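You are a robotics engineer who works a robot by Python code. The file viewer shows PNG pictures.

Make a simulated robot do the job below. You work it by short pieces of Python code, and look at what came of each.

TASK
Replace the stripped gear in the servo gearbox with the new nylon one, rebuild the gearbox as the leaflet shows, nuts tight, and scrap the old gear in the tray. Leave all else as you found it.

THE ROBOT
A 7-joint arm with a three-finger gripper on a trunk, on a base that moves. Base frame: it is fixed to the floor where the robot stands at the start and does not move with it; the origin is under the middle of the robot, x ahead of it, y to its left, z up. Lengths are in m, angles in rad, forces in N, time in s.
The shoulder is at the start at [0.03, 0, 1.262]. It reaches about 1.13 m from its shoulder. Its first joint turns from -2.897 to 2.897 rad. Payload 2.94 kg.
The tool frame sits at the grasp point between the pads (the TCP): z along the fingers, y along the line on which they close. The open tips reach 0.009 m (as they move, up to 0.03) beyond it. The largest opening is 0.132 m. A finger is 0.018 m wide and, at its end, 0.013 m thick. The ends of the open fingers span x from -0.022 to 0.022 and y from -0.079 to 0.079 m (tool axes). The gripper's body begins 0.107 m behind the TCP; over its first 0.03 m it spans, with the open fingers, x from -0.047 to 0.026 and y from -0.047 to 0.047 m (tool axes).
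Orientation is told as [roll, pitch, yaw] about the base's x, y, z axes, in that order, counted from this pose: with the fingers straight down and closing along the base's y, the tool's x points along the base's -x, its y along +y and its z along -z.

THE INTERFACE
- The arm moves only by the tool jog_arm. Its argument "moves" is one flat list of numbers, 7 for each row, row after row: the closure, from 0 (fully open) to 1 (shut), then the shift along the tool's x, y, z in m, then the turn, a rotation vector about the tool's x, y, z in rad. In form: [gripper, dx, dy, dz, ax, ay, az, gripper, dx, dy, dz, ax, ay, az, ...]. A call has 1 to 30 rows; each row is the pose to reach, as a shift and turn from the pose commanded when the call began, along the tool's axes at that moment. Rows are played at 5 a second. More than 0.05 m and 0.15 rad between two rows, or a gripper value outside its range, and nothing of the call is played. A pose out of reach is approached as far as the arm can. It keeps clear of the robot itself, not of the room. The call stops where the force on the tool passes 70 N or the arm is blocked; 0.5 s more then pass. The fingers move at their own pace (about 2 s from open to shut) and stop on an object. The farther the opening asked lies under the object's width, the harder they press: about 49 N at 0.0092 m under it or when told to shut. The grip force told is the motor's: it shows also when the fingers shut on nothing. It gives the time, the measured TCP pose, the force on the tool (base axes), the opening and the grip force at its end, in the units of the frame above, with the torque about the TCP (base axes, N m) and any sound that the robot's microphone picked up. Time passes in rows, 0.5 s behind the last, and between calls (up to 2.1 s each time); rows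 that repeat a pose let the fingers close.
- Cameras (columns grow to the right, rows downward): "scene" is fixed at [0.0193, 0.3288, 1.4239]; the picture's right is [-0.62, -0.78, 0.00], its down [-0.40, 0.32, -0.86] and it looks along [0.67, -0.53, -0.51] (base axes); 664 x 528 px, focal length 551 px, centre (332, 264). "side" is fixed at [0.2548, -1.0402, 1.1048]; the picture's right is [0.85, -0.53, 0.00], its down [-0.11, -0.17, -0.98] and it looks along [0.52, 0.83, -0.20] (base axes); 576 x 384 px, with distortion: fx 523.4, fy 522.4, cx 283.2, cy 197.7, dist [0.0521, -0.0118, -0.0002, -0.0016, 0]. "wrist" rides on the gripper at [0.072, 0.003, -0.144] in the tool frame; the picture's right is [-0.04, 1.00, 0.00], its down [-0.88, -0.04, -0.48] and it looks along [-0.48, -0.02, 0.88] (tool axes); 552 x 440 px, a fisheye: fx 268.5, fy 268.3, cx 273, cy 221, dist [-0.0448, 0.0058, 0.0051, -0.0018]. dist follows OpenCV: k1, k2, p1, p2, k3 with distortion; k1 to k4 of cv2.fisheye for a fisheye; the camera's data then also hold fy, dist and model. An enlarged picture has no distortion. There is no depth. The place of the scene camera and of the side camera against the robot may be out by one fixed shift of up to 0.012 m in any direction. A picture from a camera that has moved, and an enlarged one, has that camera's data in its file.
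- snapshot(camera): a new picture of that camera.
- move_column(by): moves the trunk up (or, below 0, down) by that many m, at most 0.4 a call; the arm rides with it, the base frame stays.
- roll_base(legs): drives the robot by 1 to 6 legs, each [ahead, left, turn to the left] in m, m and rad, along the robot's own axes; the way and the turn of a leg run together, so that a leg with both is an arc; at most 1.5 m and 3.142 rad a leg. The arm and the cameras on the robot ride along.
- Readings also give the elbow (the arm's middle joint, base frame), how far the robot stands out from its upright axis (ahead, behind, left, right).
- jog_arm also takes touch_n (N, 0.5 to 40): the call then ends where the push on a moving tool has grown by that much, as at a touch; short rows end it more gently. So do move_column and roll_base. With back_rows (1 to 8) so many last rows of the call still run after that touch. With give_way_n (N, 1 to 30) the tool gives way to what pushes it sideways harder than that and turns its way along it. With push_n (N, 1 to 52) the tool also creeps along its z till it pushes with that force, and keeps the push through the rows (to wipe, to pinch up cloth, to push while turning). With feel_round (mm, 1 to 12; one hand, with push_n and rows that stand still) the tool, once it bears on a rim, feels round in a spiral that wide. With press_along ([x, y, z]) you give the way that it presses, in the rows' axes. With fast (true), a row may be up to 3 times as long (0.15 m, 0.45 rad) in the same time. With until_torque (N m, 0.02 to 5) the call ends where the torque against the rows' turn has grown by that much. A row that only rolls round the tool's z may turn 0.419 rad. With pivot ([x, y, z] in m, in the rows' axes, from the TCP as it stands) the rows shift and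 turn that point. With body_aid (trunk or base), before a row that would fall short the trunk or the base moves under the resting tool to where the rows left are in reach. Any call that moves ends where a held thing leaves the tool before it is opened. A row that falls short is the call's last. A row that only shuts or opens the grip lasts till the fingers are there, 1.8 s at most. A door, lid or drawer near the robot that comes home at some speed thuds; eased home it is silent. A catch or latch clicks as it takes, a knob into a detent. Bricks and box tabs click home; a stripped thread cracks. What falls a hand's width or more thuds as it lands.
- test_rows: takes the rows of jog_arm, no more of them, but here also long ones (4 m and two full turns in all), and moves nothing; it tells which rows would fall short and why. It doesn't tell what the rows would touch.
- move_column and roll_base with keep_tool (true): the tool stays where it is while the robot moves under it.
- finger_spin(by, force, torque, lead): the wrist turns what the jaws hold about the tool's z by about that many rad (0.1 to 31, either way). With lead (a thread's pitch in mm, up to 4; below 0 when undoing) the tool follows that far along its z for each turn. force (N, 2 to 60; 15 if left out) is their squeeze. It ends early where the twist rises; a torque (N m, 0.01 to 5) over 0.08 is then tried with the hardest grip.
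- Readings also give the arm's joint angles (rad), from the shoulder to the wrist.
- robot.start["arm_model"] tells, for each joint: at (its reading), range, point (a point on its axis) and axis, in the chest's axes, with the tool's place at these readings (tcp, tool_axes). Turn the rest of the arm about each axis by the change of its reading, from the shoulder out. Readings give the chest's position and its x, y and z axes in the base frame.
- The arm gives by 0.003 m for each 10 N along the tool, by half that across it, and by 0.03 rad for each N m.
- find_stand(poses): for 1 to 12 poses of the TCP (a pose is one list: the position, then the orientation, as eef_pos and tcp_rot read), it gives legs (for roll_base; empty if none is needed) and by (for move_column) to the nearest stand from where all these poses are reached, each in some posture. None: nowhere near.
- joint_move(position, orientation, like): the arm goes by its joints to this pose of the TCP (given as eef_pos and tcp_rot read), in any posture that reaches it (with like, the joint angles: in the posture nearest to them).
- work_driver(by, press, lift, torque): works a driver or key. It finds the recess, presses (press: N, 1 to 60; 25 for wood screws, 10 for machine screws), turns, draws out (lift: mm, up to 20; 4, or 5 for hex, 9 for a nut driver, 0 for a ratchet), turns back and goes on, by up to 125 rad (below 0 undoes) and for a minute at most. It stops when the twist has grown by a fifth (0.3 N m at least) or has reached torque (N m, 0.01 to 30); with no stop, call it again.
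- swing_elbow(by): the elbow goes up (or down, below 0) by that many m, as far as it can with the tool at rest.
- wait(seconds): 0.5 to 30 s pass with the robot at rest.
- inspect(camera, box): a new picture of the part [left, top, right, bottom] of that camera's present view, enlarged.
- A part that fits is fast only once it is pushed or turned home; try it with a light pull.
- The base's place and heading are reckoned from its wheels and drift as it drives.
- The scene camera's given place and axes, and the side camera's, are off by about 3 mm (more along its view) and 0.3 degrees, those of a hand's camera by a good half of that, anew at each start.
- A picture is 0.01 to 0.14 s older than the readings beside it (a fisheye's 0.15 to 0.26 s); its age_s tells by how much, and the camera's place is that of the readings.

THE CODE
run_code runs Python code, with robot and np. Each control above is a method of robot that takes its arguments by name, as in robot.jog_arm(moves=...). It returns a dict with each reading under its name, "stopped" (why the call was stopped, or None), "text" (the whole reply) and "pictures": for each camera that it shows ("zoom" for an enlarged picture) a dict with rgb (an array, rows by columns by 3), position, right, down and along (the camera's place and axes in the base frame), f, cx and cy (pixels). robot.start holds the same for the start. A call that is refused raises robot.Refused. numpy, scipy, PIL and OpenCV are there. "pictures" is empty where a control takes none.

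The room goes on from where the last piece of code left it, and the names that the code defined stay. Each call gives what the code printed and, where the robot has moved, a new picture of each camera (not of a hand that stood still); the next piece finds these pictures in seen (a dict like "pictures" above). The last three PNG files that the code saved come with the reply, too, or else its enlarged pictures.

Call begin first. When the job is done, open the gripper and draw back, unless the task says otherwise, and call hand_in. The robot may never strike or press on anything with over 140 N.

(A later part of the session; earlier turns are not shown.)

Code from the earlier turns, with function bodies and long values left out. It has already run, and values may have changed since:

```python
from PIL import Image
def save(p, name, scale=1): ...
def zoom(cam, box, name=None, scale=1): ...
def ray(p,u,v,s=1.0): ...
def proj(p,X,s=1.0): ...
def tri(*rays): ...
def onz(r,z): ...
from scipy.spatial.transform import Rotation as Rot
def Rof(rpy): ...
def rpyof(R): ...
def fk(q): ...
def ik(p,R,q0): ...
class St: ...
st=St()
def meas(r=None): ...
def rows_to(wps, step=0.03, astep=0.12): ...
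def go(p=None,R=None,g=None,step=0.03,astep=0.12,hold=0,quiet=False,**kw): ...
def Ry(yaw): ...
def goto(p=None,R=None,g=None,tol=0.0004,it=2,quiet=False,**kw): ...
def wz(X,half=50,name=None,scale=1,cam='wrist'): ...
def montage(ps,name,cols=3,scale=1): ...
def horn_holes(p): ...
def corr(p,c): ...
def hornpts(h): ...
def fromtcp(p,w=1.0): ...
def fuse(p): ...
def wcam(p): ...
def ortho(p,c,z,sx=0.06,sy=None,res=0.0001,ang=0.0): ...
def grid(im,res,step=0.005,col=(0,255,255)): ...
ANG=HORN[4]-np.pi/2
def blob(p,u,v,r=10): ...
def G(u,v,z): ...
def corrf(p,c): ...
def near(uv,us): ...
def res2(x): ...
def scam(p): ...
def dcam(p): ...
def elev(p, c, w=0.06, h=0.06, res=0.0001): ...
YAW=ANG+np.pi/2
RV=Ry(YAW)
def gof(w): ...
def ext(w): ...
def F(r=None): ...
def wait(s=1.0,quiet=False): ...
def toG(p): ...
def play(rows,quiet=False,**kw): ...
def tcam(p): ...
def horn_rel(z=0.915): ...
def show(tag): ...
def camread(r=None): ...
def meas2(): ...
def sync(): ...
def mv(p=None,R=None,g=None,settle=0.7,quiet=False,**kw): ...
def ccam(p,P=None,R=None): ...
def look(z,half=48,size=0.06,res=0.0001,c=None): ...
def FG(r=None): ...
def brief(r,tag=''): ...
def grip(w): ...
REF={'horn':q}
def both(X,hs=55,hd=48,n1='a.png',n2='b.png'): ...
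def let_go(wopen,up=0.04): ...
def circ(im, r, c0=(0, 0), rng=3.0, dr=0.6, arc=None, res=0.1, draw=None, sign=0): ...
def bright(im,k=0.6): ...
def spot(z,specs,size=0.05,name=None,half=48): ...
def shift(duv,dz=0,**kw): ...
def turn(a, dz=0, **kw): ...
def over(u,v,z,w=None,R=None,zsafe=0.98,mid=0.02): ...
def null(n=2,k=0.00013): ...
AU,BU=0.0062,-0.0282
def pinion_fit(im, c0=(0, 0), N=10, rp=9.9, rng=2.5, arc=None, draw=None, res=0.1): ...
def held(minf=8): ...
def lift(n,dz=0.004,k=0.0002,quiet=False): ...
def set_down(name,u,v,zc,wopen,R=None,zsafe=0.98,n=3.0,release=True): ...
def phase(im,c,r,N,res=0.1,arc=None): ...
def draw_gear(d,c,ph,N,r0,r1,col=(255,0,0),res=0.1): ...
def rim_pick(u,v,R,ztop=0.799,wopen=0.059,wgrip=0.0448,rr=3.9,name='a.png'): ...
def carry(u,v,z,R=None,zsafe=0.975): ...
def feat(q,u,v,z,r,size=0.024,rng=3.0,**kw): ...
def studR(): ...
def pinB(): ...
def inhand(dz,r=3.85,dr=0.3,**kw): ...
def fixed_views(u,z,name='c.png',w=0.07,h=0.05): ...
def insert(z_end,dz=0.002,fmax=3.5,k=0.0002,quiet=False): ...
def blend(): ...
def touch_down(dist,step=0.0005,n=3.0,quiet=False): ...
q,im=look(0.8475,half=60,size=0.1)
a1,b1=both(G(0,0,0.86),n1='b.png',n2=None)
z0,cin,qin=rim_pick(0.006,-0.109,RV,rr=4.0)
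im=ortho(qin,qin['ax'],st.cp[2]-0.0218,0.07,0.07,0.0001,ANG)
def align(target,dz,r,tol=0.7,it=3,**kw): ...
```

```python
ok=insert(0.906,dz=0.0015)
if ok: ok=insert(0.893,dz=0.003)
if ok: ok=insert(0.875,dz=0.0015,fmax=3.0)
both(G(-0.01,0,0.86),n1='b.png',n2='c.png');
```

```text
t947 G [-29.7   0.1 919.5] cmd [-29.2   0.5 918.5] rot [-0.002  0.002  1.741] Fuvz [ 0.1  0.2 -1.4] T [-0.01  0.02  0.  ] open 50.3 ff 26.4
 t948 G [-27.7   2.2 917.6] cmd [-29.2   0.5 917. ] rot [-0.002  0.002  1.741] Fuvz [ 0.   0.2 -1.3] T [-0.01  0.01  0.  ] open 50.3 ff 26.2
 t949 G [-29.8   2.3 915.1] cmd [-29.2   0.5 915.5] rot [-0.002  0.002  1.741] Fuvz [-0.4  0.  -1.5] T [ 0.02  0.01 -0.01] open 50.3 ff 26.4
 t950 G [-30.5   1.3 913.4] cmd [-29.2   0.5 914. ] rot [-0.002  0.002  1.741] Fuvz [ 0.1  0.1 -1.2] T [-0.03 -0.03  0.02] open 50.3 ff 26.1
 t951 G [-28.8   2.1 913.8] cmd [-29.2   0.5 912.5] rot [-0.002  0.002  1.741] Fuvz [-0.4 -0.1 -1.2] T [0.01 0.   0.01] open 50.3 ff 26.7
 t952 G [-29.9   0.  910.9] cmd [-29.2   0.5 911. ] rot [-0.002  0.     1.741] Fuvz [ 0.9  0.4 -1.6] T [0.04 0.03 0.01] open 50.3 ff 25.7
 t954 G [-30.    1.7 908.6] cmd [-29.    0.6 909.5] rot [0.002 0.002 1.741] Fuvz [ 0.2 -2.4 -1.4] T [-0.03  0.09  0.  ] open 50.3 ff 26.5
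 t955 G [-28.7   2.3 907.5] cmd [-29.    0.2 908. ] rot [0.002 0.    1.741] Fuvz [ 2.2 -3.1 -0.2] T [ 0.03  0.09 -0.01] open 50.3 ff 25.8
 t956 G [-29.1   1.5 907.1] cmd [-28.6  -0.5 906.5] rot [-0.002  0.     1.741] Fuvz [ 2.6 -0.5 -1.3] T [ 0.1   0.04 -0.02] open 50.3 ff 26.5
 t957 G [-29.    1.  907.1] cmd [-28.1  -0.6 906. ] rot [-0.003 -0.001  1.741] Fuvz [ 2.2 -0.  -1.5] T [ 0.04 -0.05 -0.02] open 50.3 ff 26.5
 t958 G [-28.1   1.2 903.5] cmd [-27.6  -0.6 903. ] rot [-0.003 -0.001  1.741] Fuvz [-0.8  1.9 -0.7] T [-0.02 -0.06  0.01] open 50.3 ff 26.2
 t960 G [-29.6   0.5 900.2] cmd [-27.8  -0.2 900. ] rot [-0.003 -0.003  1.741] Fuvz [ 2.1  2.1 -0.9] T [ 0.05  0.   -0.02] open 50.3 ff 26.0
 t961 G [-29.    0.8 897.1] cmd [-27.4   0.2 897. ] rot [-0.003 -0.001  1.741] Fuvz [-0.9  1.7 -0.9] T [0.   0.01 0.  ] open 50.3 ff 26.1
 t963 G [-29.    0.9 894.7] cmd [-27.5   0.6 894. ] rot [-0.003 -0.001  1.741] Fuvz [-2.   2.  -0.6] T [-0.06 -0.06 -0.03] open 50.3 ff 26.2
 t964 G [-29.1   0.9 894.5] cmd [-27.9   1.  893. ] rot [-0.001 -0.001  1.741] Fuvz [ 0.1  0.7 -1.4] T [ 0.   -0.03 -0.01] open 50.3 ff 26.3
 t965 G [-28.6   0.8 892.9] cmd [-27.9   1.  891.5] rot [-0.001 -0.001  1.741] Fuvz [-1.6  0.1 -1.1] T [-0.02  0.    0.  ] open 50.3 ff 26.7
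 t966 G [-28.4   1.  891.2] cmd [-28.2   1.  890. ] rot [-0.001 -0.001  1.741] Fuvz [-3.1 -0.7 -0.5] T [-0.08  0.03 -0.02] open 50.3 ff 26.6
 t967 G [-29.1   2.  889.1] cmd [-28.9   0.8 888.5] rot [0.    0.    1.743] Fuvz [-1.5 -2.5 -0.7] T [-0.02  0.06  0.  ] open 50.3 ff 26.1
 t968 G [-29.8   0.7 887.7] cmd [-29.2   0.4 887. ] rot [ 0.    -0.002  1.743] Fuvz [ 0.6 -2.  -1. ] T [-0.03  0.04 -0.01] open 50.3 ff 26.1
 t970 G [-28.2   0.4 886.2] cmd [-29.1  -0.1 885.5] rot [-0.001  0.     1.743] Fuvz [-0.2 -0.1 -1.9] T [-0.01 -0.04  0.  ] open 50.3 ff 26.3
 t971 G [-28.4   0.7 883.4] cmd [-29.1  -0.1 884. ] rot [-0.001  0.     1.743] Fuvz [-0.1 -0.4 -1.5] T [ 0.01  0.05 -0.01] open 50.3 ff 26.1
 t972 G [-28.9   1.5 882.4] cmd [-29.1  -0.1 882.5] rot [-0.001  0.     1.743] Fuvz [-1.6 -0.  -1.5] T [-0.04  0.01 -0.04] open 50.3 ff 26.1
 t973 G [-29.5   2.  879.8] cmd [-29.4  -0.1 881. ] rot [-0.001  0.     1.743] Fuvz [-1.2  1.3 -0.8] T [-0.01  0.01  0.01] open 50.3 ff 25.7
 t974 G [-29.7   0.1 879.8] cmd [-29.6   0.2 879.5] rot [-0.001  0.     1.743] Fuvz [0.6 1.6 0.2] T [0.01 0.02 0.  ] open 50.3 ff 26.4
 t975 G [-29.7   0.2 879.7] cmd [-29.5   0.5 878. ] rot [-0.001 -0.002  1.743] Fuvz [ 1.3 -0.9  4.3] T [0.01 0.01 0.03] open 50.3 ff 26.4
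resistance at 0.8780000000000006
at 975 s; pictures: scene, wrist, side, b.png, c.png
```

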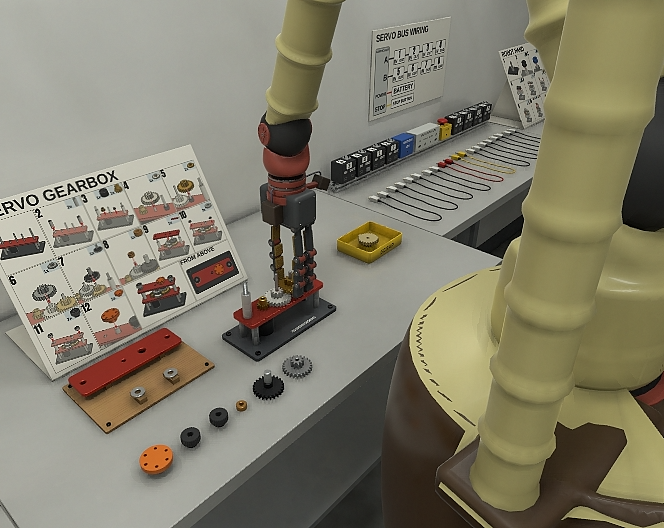

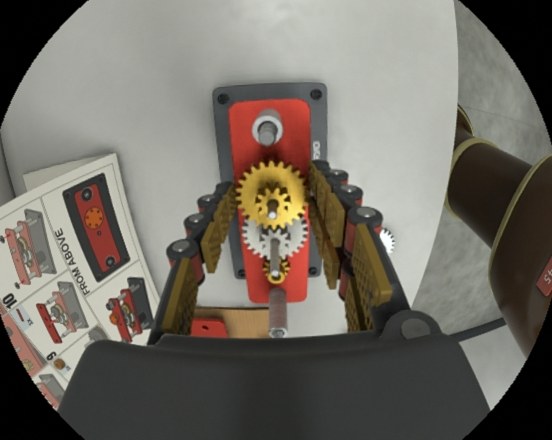

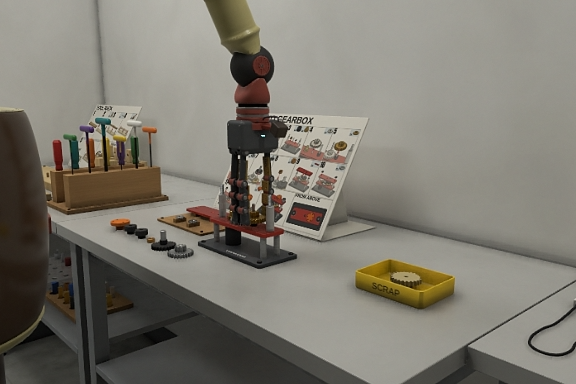

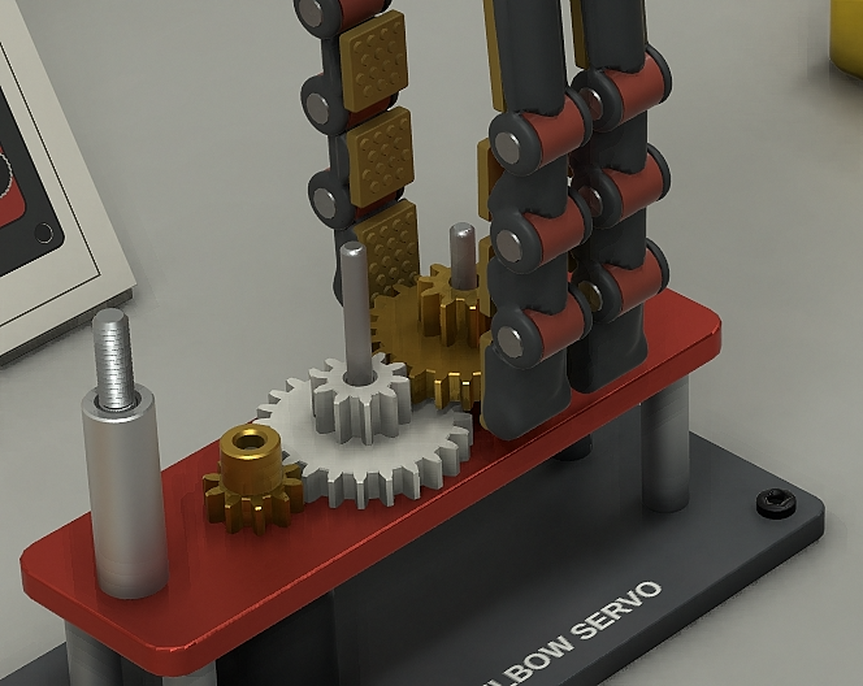

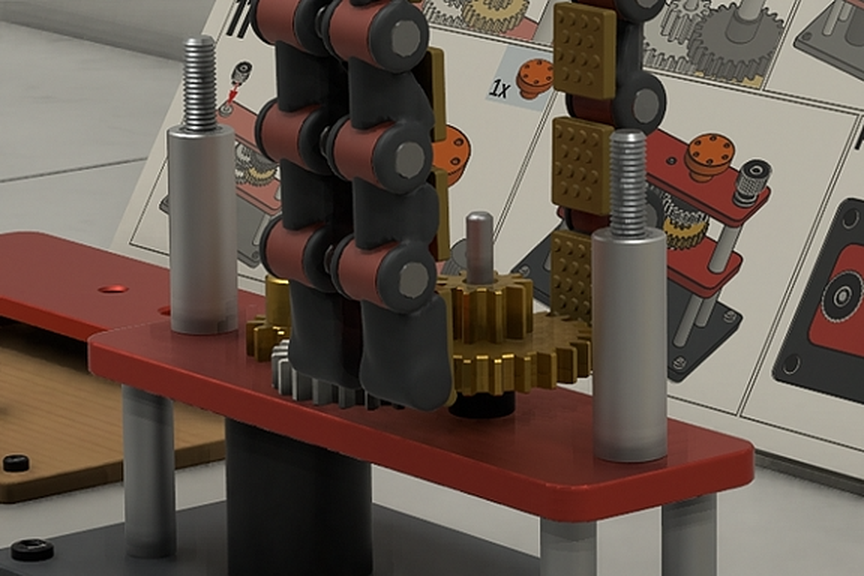

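```python
go(st.cp+[0,0,0.001],quiet=True)
let_go(0.060,up=0.06)
q,im=look(0.857,half=60,size=0.1); imA=grid(bright(im),0.0001)[200:800]
a1,b1=both(G(0,0,0.86),n1=None,n2=None)
montage([grid(elev(c,G(BU,0,0.86),0.07,0.06),0.0001) for c in (REF['old_fix'][1],b1)],'c.png',2)
Image.fromarray(imA).save('b.png')
over(0.0695,-0.1107,0.86,0.059)
z0,cin,qin=rim_pick(0.0695,-0.1107,RV,rr=4.0)
im=ortho(qin,qin['ax'],st.cp[2]-0.0218,0.07,0.07,0.0001,ANG); print('phase',phase(im,cin,23.2,24,arc=[(-45,45),(135,225)]))
```

```text
open t978 G [-28.5   0.2 878.3] cmd [-29.5   0.5 879. ] rot [0.    0.    1.743] Fuvz [ 0.1 -0.1 -0.2] T [-0.01  0.    0.01] open 59.6 ff 0.1
 t986 G [  70.6 -109.7  859. ] cmd [  69.6 -110.6  859.8] rot [0.    0.    1.743] Fuvz [ 0.2  0.1 -0.3] T [0.06 0.   0.  ] open 59.6 ff 0.1
   circle [-0.5 -0.5] r 4.10 s 1.84
   circle [ 0.   -0.25] r 4.05 s 1.84
table t994 G [  67.8 -109.6  808.9] cmd [  69.  -110.9  808.9] rot [0.    0.    1.743] Fuvz [-0.2  0.3  2.6] T [-0.03  0.02 -0.02] open 59.6 ff 0.0
grip t996 G [  69.9 -110.1  810.2] cmd [  69.  -110.9  809.3] rot [0.    0.001 1.743] Fuvz [ 0.5 -0.1  3.4] T [ 0.   -0.07  0.04] open 50.3 ff 24.2
   circle [-1.05  0.  ] r 4.05 s 1.82
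lifted t1000 G [  69.3 -109.2  815.2] cmd [  69.  -110.9  815.3] rot [0.002 0.001 1.741] Fuvz [-0.   0.  -1.2] T [-0.01 -0.03  0.01] open 50.3 ff 24.1
   circle [-1.05  0.  ] r 4.05 s 1.83
phase 0.08381599921752575
at 1000 s; pictures: scene, wrist, side, c.png, b.png, a.png
```

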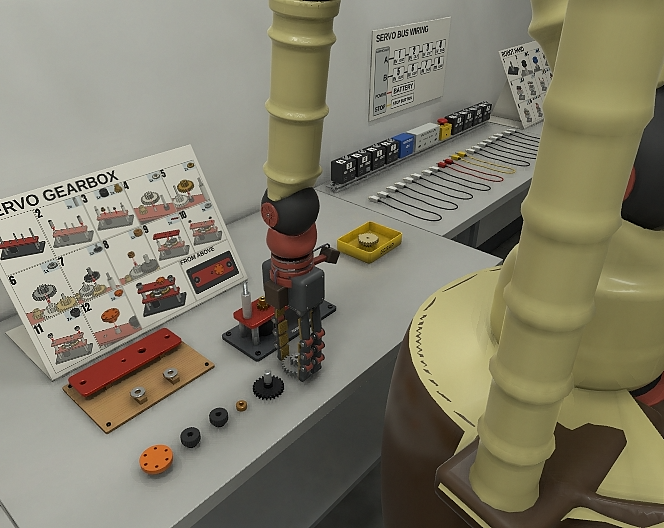

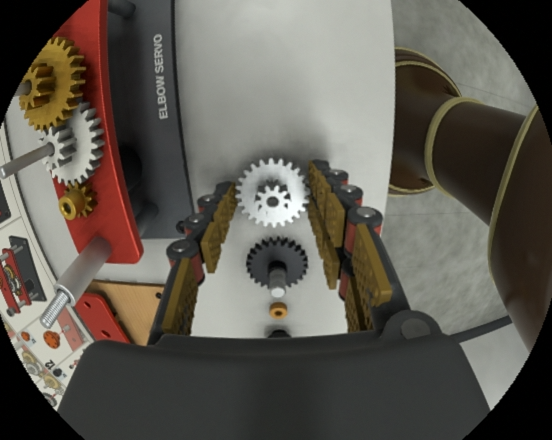

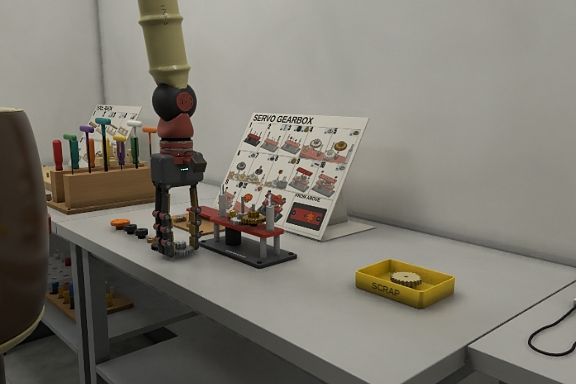

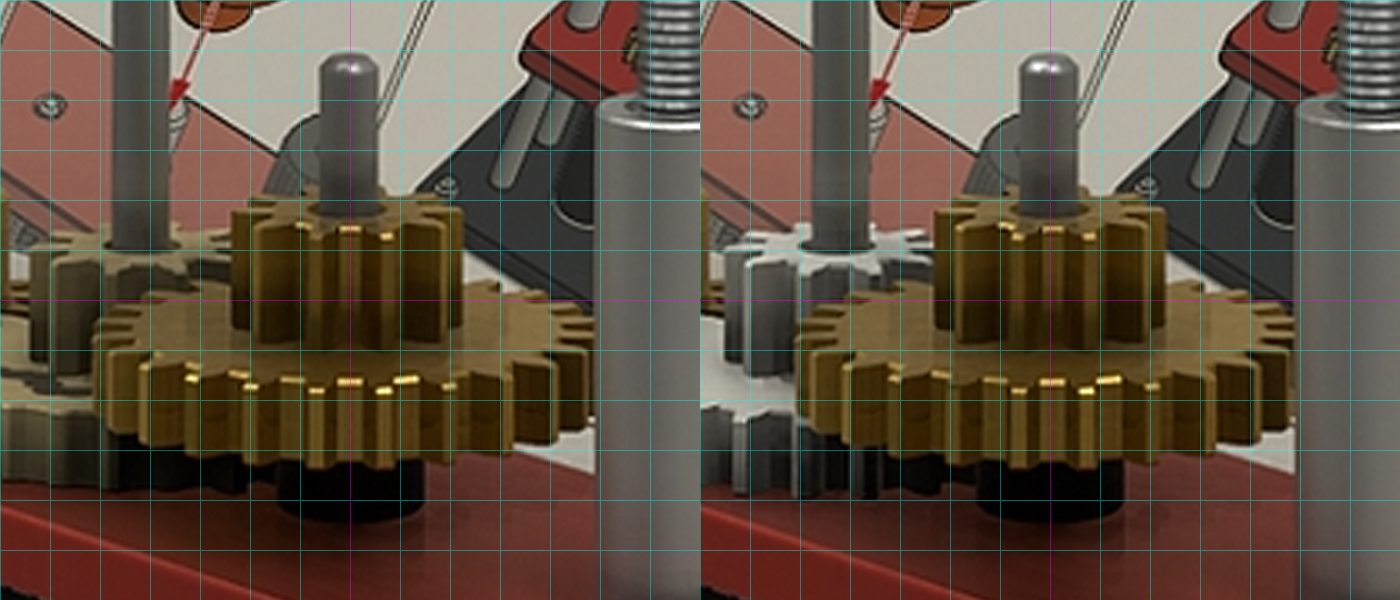

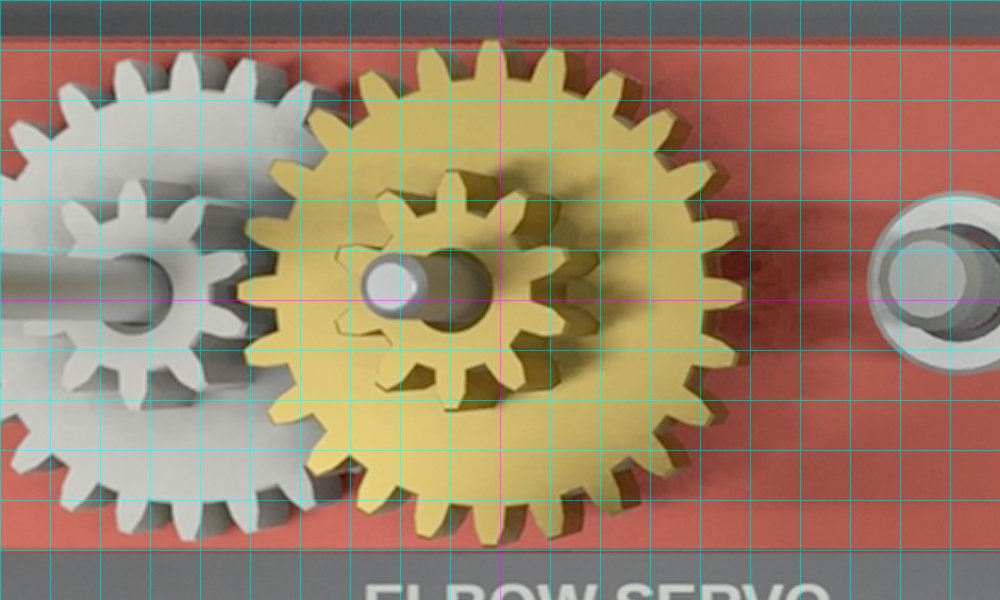

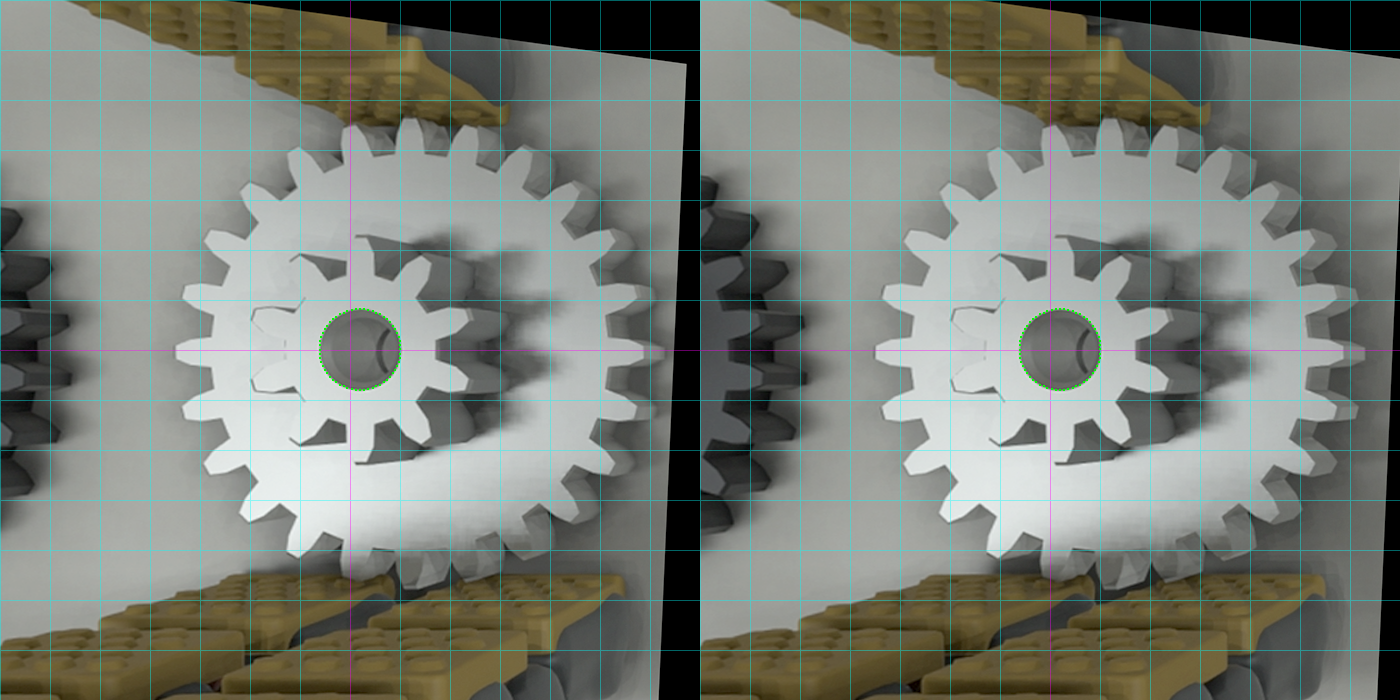

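```python
carry(AU+0.0008,0.0006,0.9295)
e=align(84.2,0.0098,4.0)
fixed_views(AU,0.90)
if np.linalg.norm(e)<1.2:
    ok=insert(0.9155,dz=0.0015)
    if ok: ok=insert(0.903,dz=0.003)
    if ok: ok=insert(0.885,dz=0.0015,fmax=3.0)
    both(G(0,0,0.87),n1='b.png',n2='a.png');
```

```text
t1008 G [  5.6   1.4 929. ] cmd [  6.9   0.6 929.6] rot [-0.002  0.001  1.74 ] Fuvz [ 0.1 -0.2 -1.4] T [-0.02  0.    0.02] open 50.3 ff 23.9
  studR [-77.65   0.15] part [5.66 0.51] r 4.05 err [ 0.89 -0.36]
  studR [-77.95   0.2 ] part [6.14 0.37] r 4.05 err [ 0.11 -0.17]
 t1010 G [  6.5   0.3 928.3] cmd [  7.4   0.4 928. ] rot [-0.002  0.001  1.74 ] Fuvz [-0.2  0.2 -1.1] T [0.   0.   0.02] open 50.3 ff 24.4
 t1012 G [  5.1   1.5 925.9] cmd [  7.4   0.4 926.5] rot [-0.003  0.001  1.74 ] Fuvz [-0.1 -0.1 -0.7] T [-0.02 -0.03 -0.02] open 50.3 ff 24.1
 t1013 G [  7.1  -0.  924.4] cmd [  7.4   0.4 925. ] rot [-0.002  0.001  1.74 ] Fuvz [-0.1 -0.2 -1.5] T [-0.02 -0.02  0.01] open 50.3 ff 24.3
 t1014 G [  7.5   0.3 923.5] cmd [  7.4   0.4 923.5] rot [-0.003  0.001  1.74 ] Fuvz [-0.  -0.5 -1.5] T [0.04 0.01 0.  ] open 50.3 ff 24.1
 t1015 G [  6.7   1.5 922. ] cmd [  7.4   0.4 922. ] rot [-0.002  0.001  1.74 ] Fuvz [-0.2  0.2 -1.1] T [-0.02 -0.02  0.02] open 50.3 ff 23.8
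 t1016 G [  6.3   0.5 920.6] cmd [  7.4   0.4 920.5] rot [-0.003  0.001  1.74 ] Fuvz [-0.   1.4 -1.2] T [ 0.03 -0.03  0.  ] open 50.3 ff 23.9
 t1017 G [  7.8   1.5 918.6] cmd [  7.4   0.7 919. ] rot [ 0.002 -0.001  1.739] Fuvz [ 0.1 -2.6 -0.9] T [0.02 0.1  0.  ] open 50.3 ff 23.9
 t1018 G [  7.7   1.1 918.1] cmd [  7.4   0.1 917.5] rot [0.    0.001 1.739] Fuvz [-0.9 -0.8 -1.2] T [-0.03  0.   -0.01] open 50.3 ff 24.0
 t1019 G [  5.9  -0.  917. ] cmd [  7.2  -0.  916. ] rot [-0.004  0.     1.74 ] Fuvz [ 1.7  0.3 -0.9] T [ 0.04 -0.02  0.01] open 50.3 ff 23.9
 t1020 G [  7.1   1.1 915.1] cmd [  7.6   0.  915.5] rot [-0.002  0.     1.74 ] Fuvz [ 0.8 -0.3 -1.5] T [0.01 0.01 0.  ] open 50.3 ff 24.4
 t1022 G [  7.6   1.4 911.5] cmd [  7.6   0.  912.5] rot [-0.002  0.002  1.74 ] Fuvz [-0.1  0.2 -1.4] T [-0.02 -0.01 -0.03] open 50.3 ff 24.2
 t1023 G [  6.6   1.  909.5] cmd [  7.6   0.  909.5] rot [-0.002  0.002  1.74 ] Fuvz [-0.5  0.  -1.3] T [-0.02 -0.02  0.03] open 50.3 ff 23.2
 t1024 G [  7.6   0.5 905.3] cmd [  7.6   0.  906.5] rot [-0.002  0.002  1.74 ] Fuvz [-0.3 -0.5 -1.3] T [-0.03  0.01  0.  ] open 50.3 ff 23.1
 t1026 G [  6.2   0.2 902.8] cmd [  7.6   0.  903.5] rot [-0.004  0.002  1.74 ] Fuvz [-0.5  0.  -1.3] T [-0.01  0.    0.  ] open 50.3 ff 24.1
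 t1026 G [  6.2   0.2 902.8] cmd [  7.6   0.  903. ] rot [-0.004  0.002  1.74 ] Fuvz [-0.4  0.2 -1.2] T [-0.03 -0.02 -0.01] open 50.3 ff 23.9
 t1028 G [  7.    0.4 902.2] cmd [  7.6   0.  901.5] rot [-0.002  0.002  1.74 ] Fuvz [-0.  -0.6 -1. ] T [0.   0.04 0.01] open 50.3 ff 24.0
 t1029 G [  6.2   1.5 900. ] cmd [  7.6   0.  900. ] rot [-0.004  0.002  1.74 ] Fuvz [ 0.3 -0.1 -1.6] T [ 0.01 -0.02 -0.03] open 50.3 ff 24.0
 t1030 G [  6.7   0.  898.8] cmd [  7.6   0.  898.5] rot [-0.004  0.002  1.74 ] Fuvz [-0.3  2.  -1. ] T [ 0.02 -0.02  0.03] open 50.3 ff 24.3
 t1031 G [  6.9   1.2 896.1] cmd [  7.5   0.4 897. ] rot [-0.002  0.002  1.74 ] Fuvz [-0.  -0.2 -1.2] T [-0.03  0.   -0.01] open 50.3 ff 23.7
 t1032 G [  7.3   0.  895.7] cmd [  7.5   0.4 895.5] rot [-0.002  0.002  1.74 ] Fuvz [-0.5 -0.9 -1.4] T [-0.01  0.05 -0.04] open 50.3 ff 24.0
 t1033 G [  7.3   1.3 894.3] cmd [  7.4   0.3 894. ] rot [-0.004  0.002  1.74 ] Fuvz [-0.  -0.2 -1.4] T [0.01 0.   0.02] open 50.3 ff 23.9
 t1034 G [  7.5   0.8 892.4] cmd [  7.4   0.3 892.5] rot [-0.002  0.002  1.74 ] Fuvz [-0.1 -1.  -1.4] T [-0.01  0.03 -0.04] open 50.3 ff 24.1
 t1035 G [  7.6   1.7 891. ] cmd [  7.4   0.1 891. ] rot [-0.002  0.     1.74 ] Fuvz [ 0.1 -1.7 -1.1] T [-0.01  0.08 -0.02] open 50.3 ff 24.3
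 t1036 G [  6.2   0.6 888.3] cmd [  7.4  -0.3 889.5] rot [-0.004  0.002  1.74 ] Fuvz [-0.4  0.3  1. ] T [ 0.   -0.04  0.  ] open 50.3 ff 24.7
 t1037 G [  6.2   0.6 888.3] cmd [  7.4  -0.3 888. ] rot [-0.002  0.     1.74 ] Fuvz [ 0.3 -0.8  2.6] T [-0.01  0.01 -0.06] open 50.3 ff 23.5
 t1038 G [  6.2   0.7 888.3] cmd [  7.4  -0.3 886.5] rot [-0.001  0.     1.741] Fuvz [ 0.2 -2.4  7.4] T [ 0.01  0.07 -0.02] open 50.3 ff 24.1
resistance at 0.8865000000000006
at 1039 s; pictures: scene, wrist, side, c.png, b.png, a.png
```

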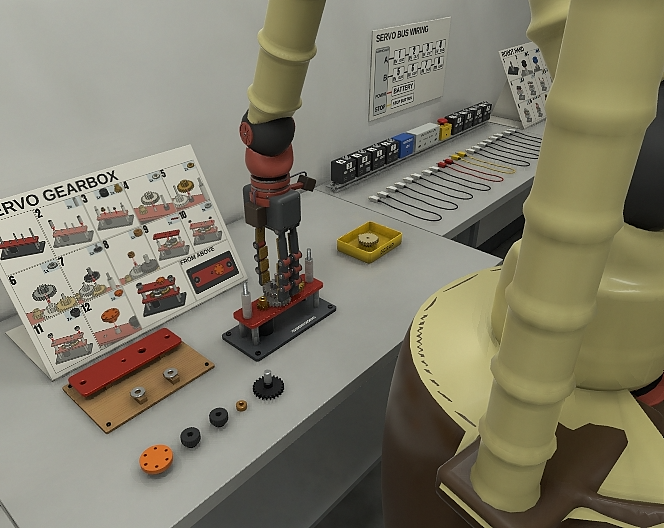

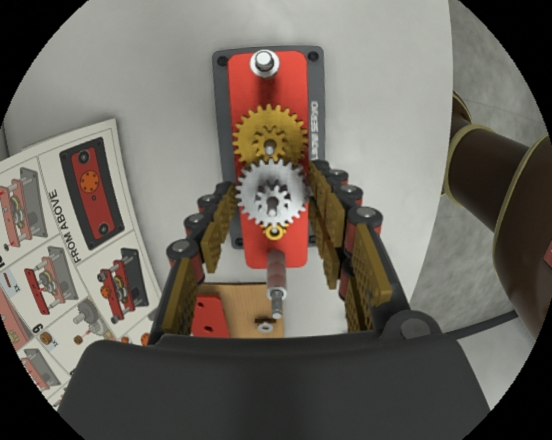

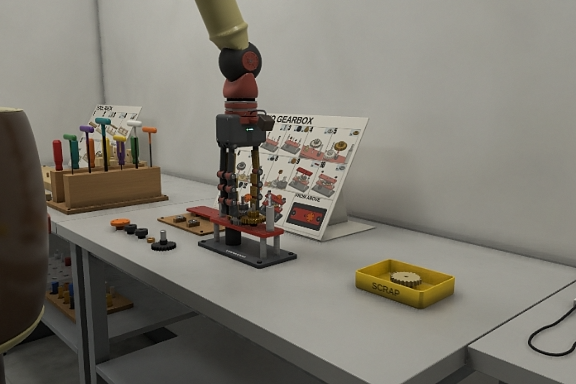

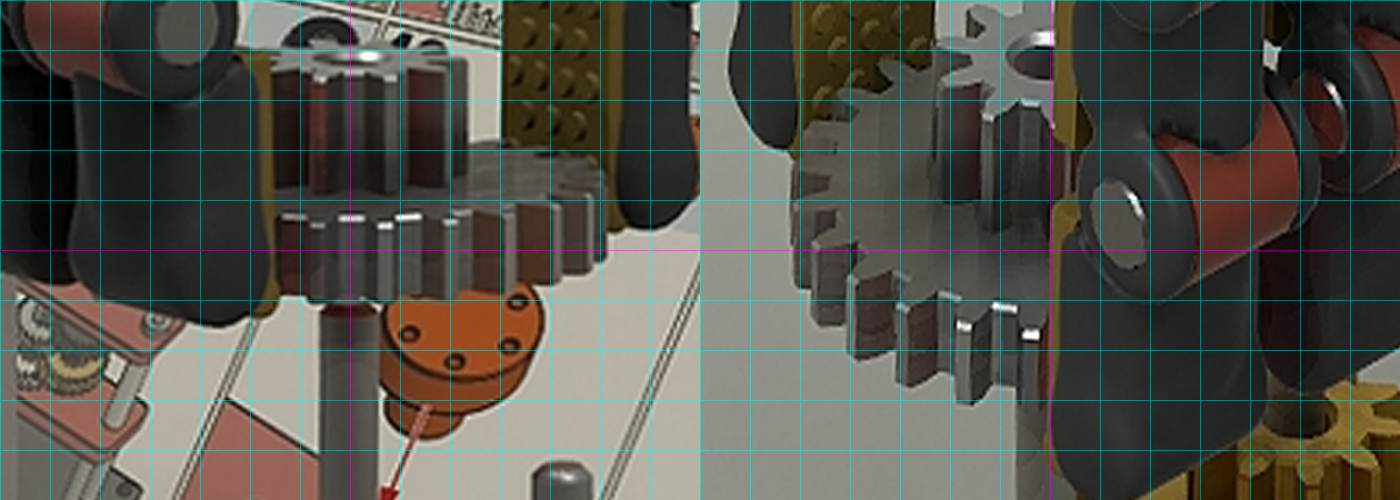

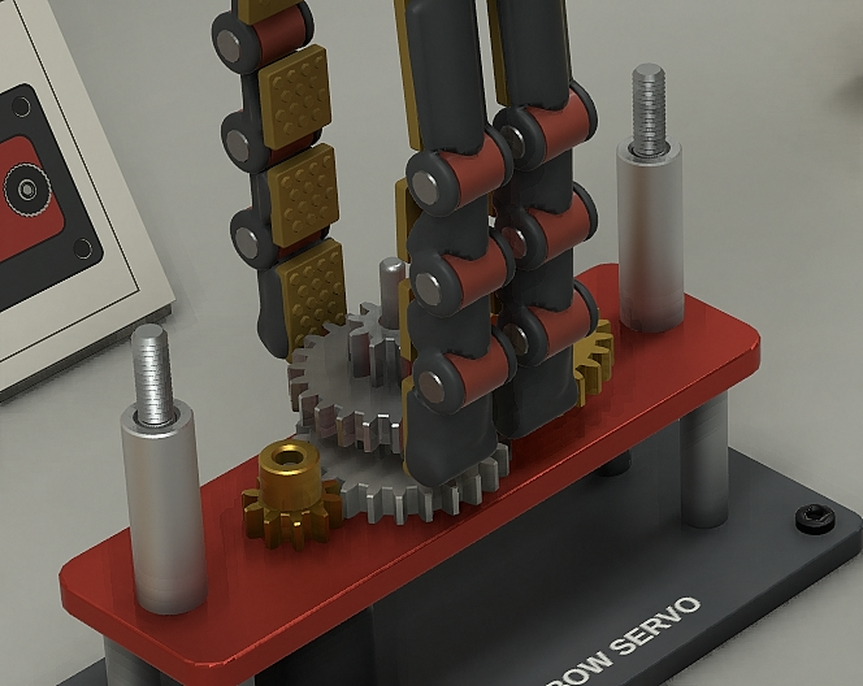

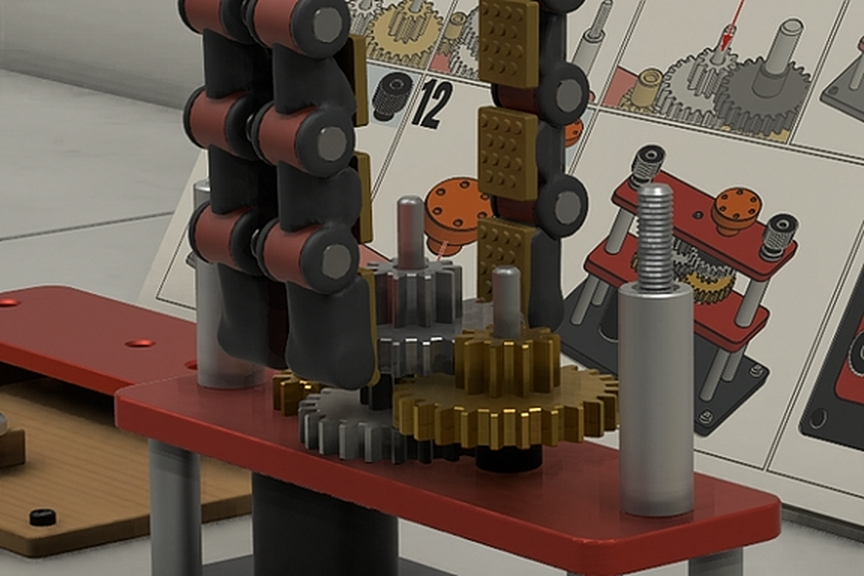

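```python
go(st.cp+[0,0,0.002],quiet=True)
let_go(0.060,up=0.055)
q,im=look(0.8675,half=60,size=0.1); Image.fromarray(grid(bright(im),0.0001)[200:800]).save('b.png')
a1,b1=both(G(0,0,0.875),n1=None,n2=None)
montage([grid(elev(c,G(AU,0,0.87),0.07,0.06),0.0001) for c in (REF['open'][1],b1)],'c.png',2)
over(0.1353,-0.1098,0.87,0.059)
o,q,d=spot(0.817,[dict(r=4.85,dr=0.3)],size=0.07,half=55)
im=ortho(q,q['ax'],0.787,0.07,0.07,0.0001,ANG); ph=phase(255-im,o[0],23.2,24,arc=[(-45,45)]); print('phase',ph)
d=grid(bright(im),0.0001); draw_gear(d,o[0],ph,24,20,27); Image.fromarray(d).save('a.png')
OC=toG(q['ax'])[:2]+o[0]/1000
```

```text
open t1041 G [  7.2   1.  888.5] cmd [  7.4  -0.3 888.5] rot [-0.001  0.002  1.741] Fuvz [ 0.1 -0.2  0.2] T [0.01 0.04 0.  ] open 59.3 ff 0.0
 t1049 G [ 134.5 -108.6  871. ] cmd [ 135.2 -109.8  870. ] rot [-0.001  0.002  1.738] Fuvz [-0.1 -0.   0.4] T [ 0.02 -0.04  0.01] open 59.3 ff 0.0
   circle [ 0.45 -1.4 ] r 4.85 s 1.46
phase 4.552206464790618
at 1049 s; pictures: scene, wrist, side, b.png, c.png, a.png
```

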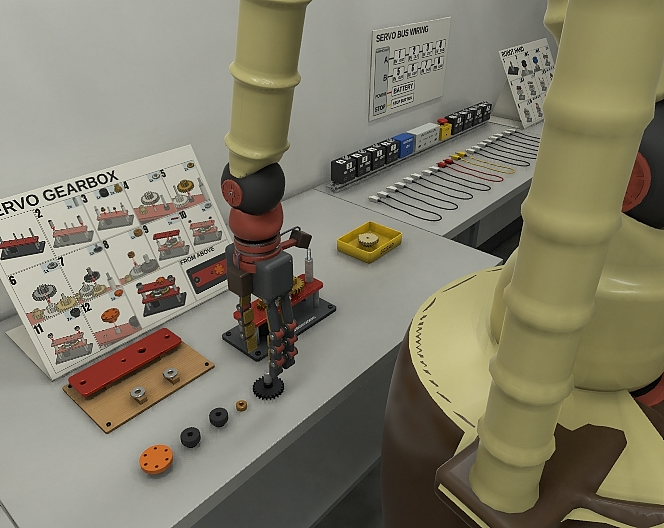

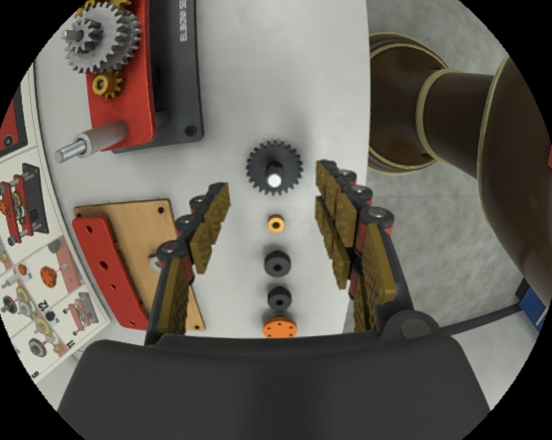

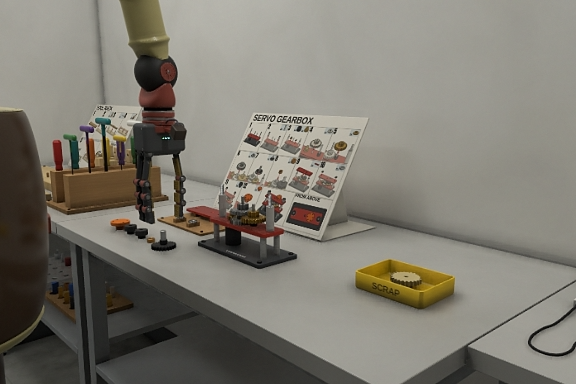

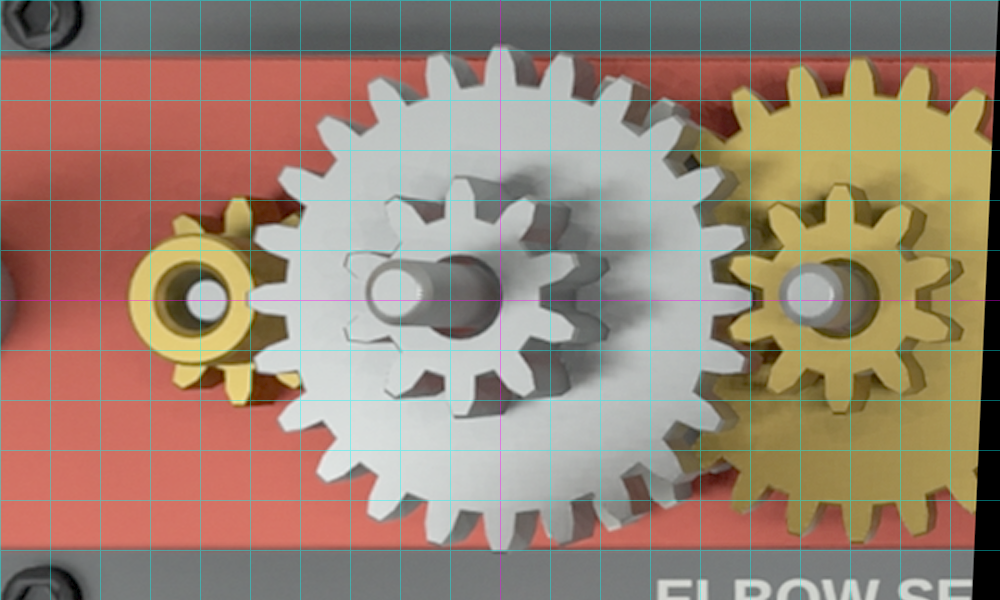

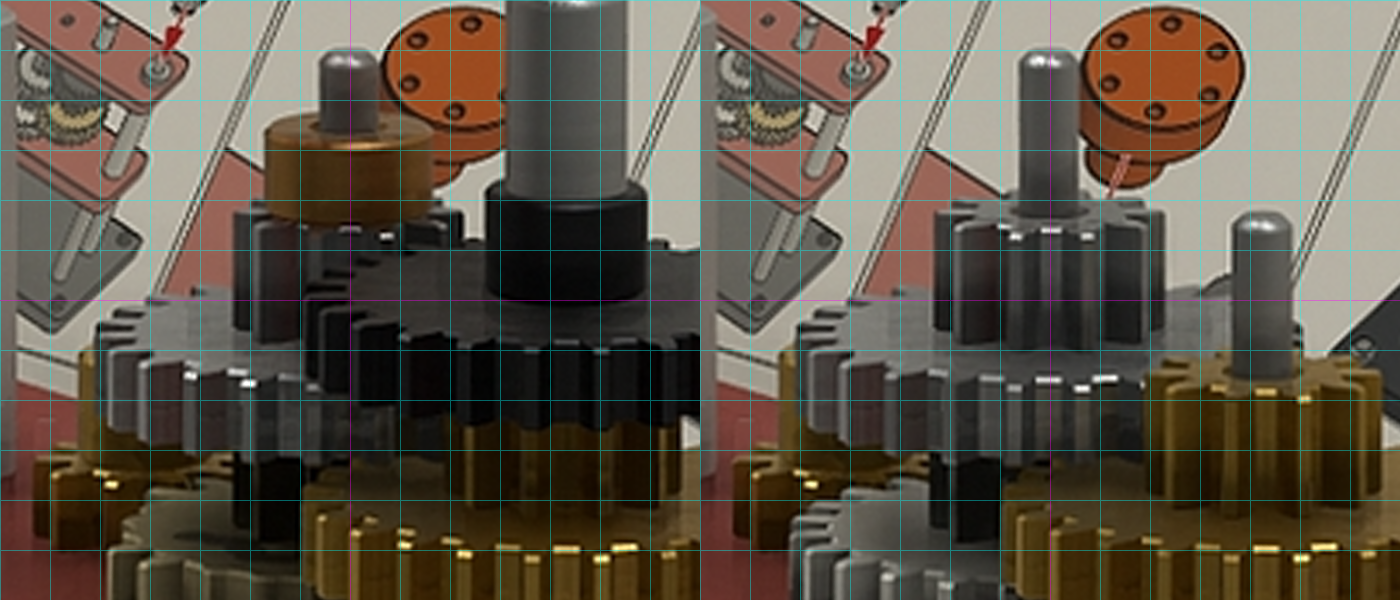

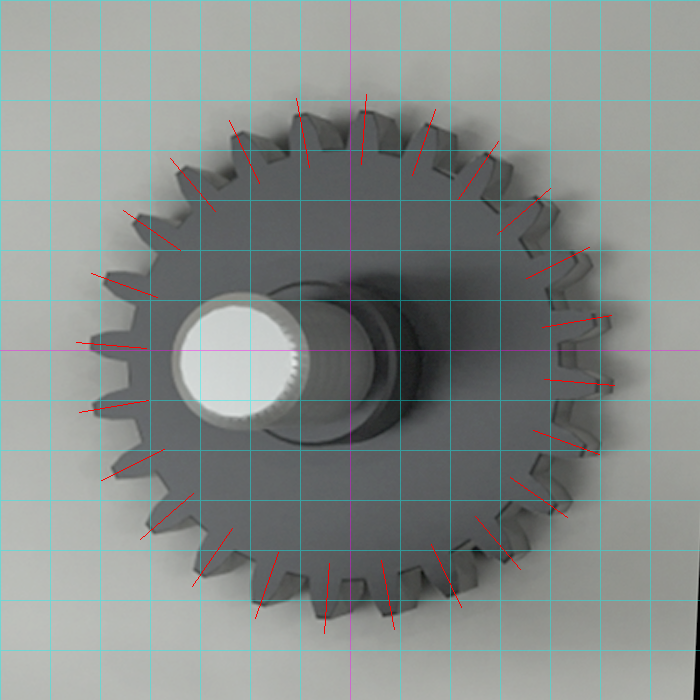

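```python
z0,cin,qin=rim_pick(OC[0],OC[1]+0.0005,Ry(YAW-np.radians(4.5)),ztop=0.817,rr=4.85,name='b.png')
carry(BU,0.0006,0.9195,zsafe=0.98)
e=align(49.9,-0.0082,4.85)
q,im=look(st.cp[2]-0.0218,half=60,size=0.07)
pg=inhand(-0.0082,4.85)[0]-toG(st.cp)[:2]*1000
print('phase',phase(255-im,pg,23.2,24,arc=[(135,225)]), phase(255-im,pg,23.2,24,arc=[(-45,45)]))
d=grid(bright(im),0.0001); draw_gear(d,pg,0,24,20,27); Image.fromarray(d).save('a.png')
fixed_views(BU,0.90,h=0.07);
```

```text
circle [1.7 0.6] r 4.85 s 1.32
   circle [-1.15 -0.6 ] r 4.80 s 1.30
table t1056 G [ 136.8 -109.   809.3] cmd [ 136.5 -110.3  809.3] rot [-0.001 -0.003  1.659] Fuvz [ 0.4 -0.1  2. ] T [ 0.01 -0.01 -0.03] open 59.3 ff 0.2
grip t1059 G [ 138.  -109.5  809.3] cmd [ 136.5 -110.3  809.3] rot [-0.001 -0.001  1.659] Fuvz [-0.1  1.2  2.3] T [ 0.05 -0.04 -0.01] open 50.1 ff 26.6
   circle [-2.5 -0.2] r 4.80 s 1.25
lifted t1062 G [ 136.9 -110.5  815. ] cmd [ 136.5 -110.3  815.3] rot [ 0.001 -0.001  1.659] Fuvz [-0.1  0.1 -1.4] T [ 0.06  0.   -0.03] open 50.1 ff 26.4
   circle [-2.55 -0.2 ] r 4.80 s 1.29
 t1071 G [-28.6   0.9 918.1] cmd [-28.2   0.6 919. ] rot [0.    0.004 1.74 ] Fuvz [-0.3  0.  -1.3] T [0.01 0.02 0.  ] open 50.1 ff 26.4
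  studR [-78.4   1. ] part [-31.04   0.54] r 4.8 err [2.54 0.46]
  studR [-78.8    0.05] part [-29.5    0.86] r 4.8 err [ 0.6  -0.81]
  studR [-79.35   0.1 ] part [-29.04   0.36] r 4.8 err [-0.41 -0.26]
phase 6.855107388709231 -0.6420149065864972
at 1074 s; pictures: scene, wrist, side, b.png, a.png, c.png
```

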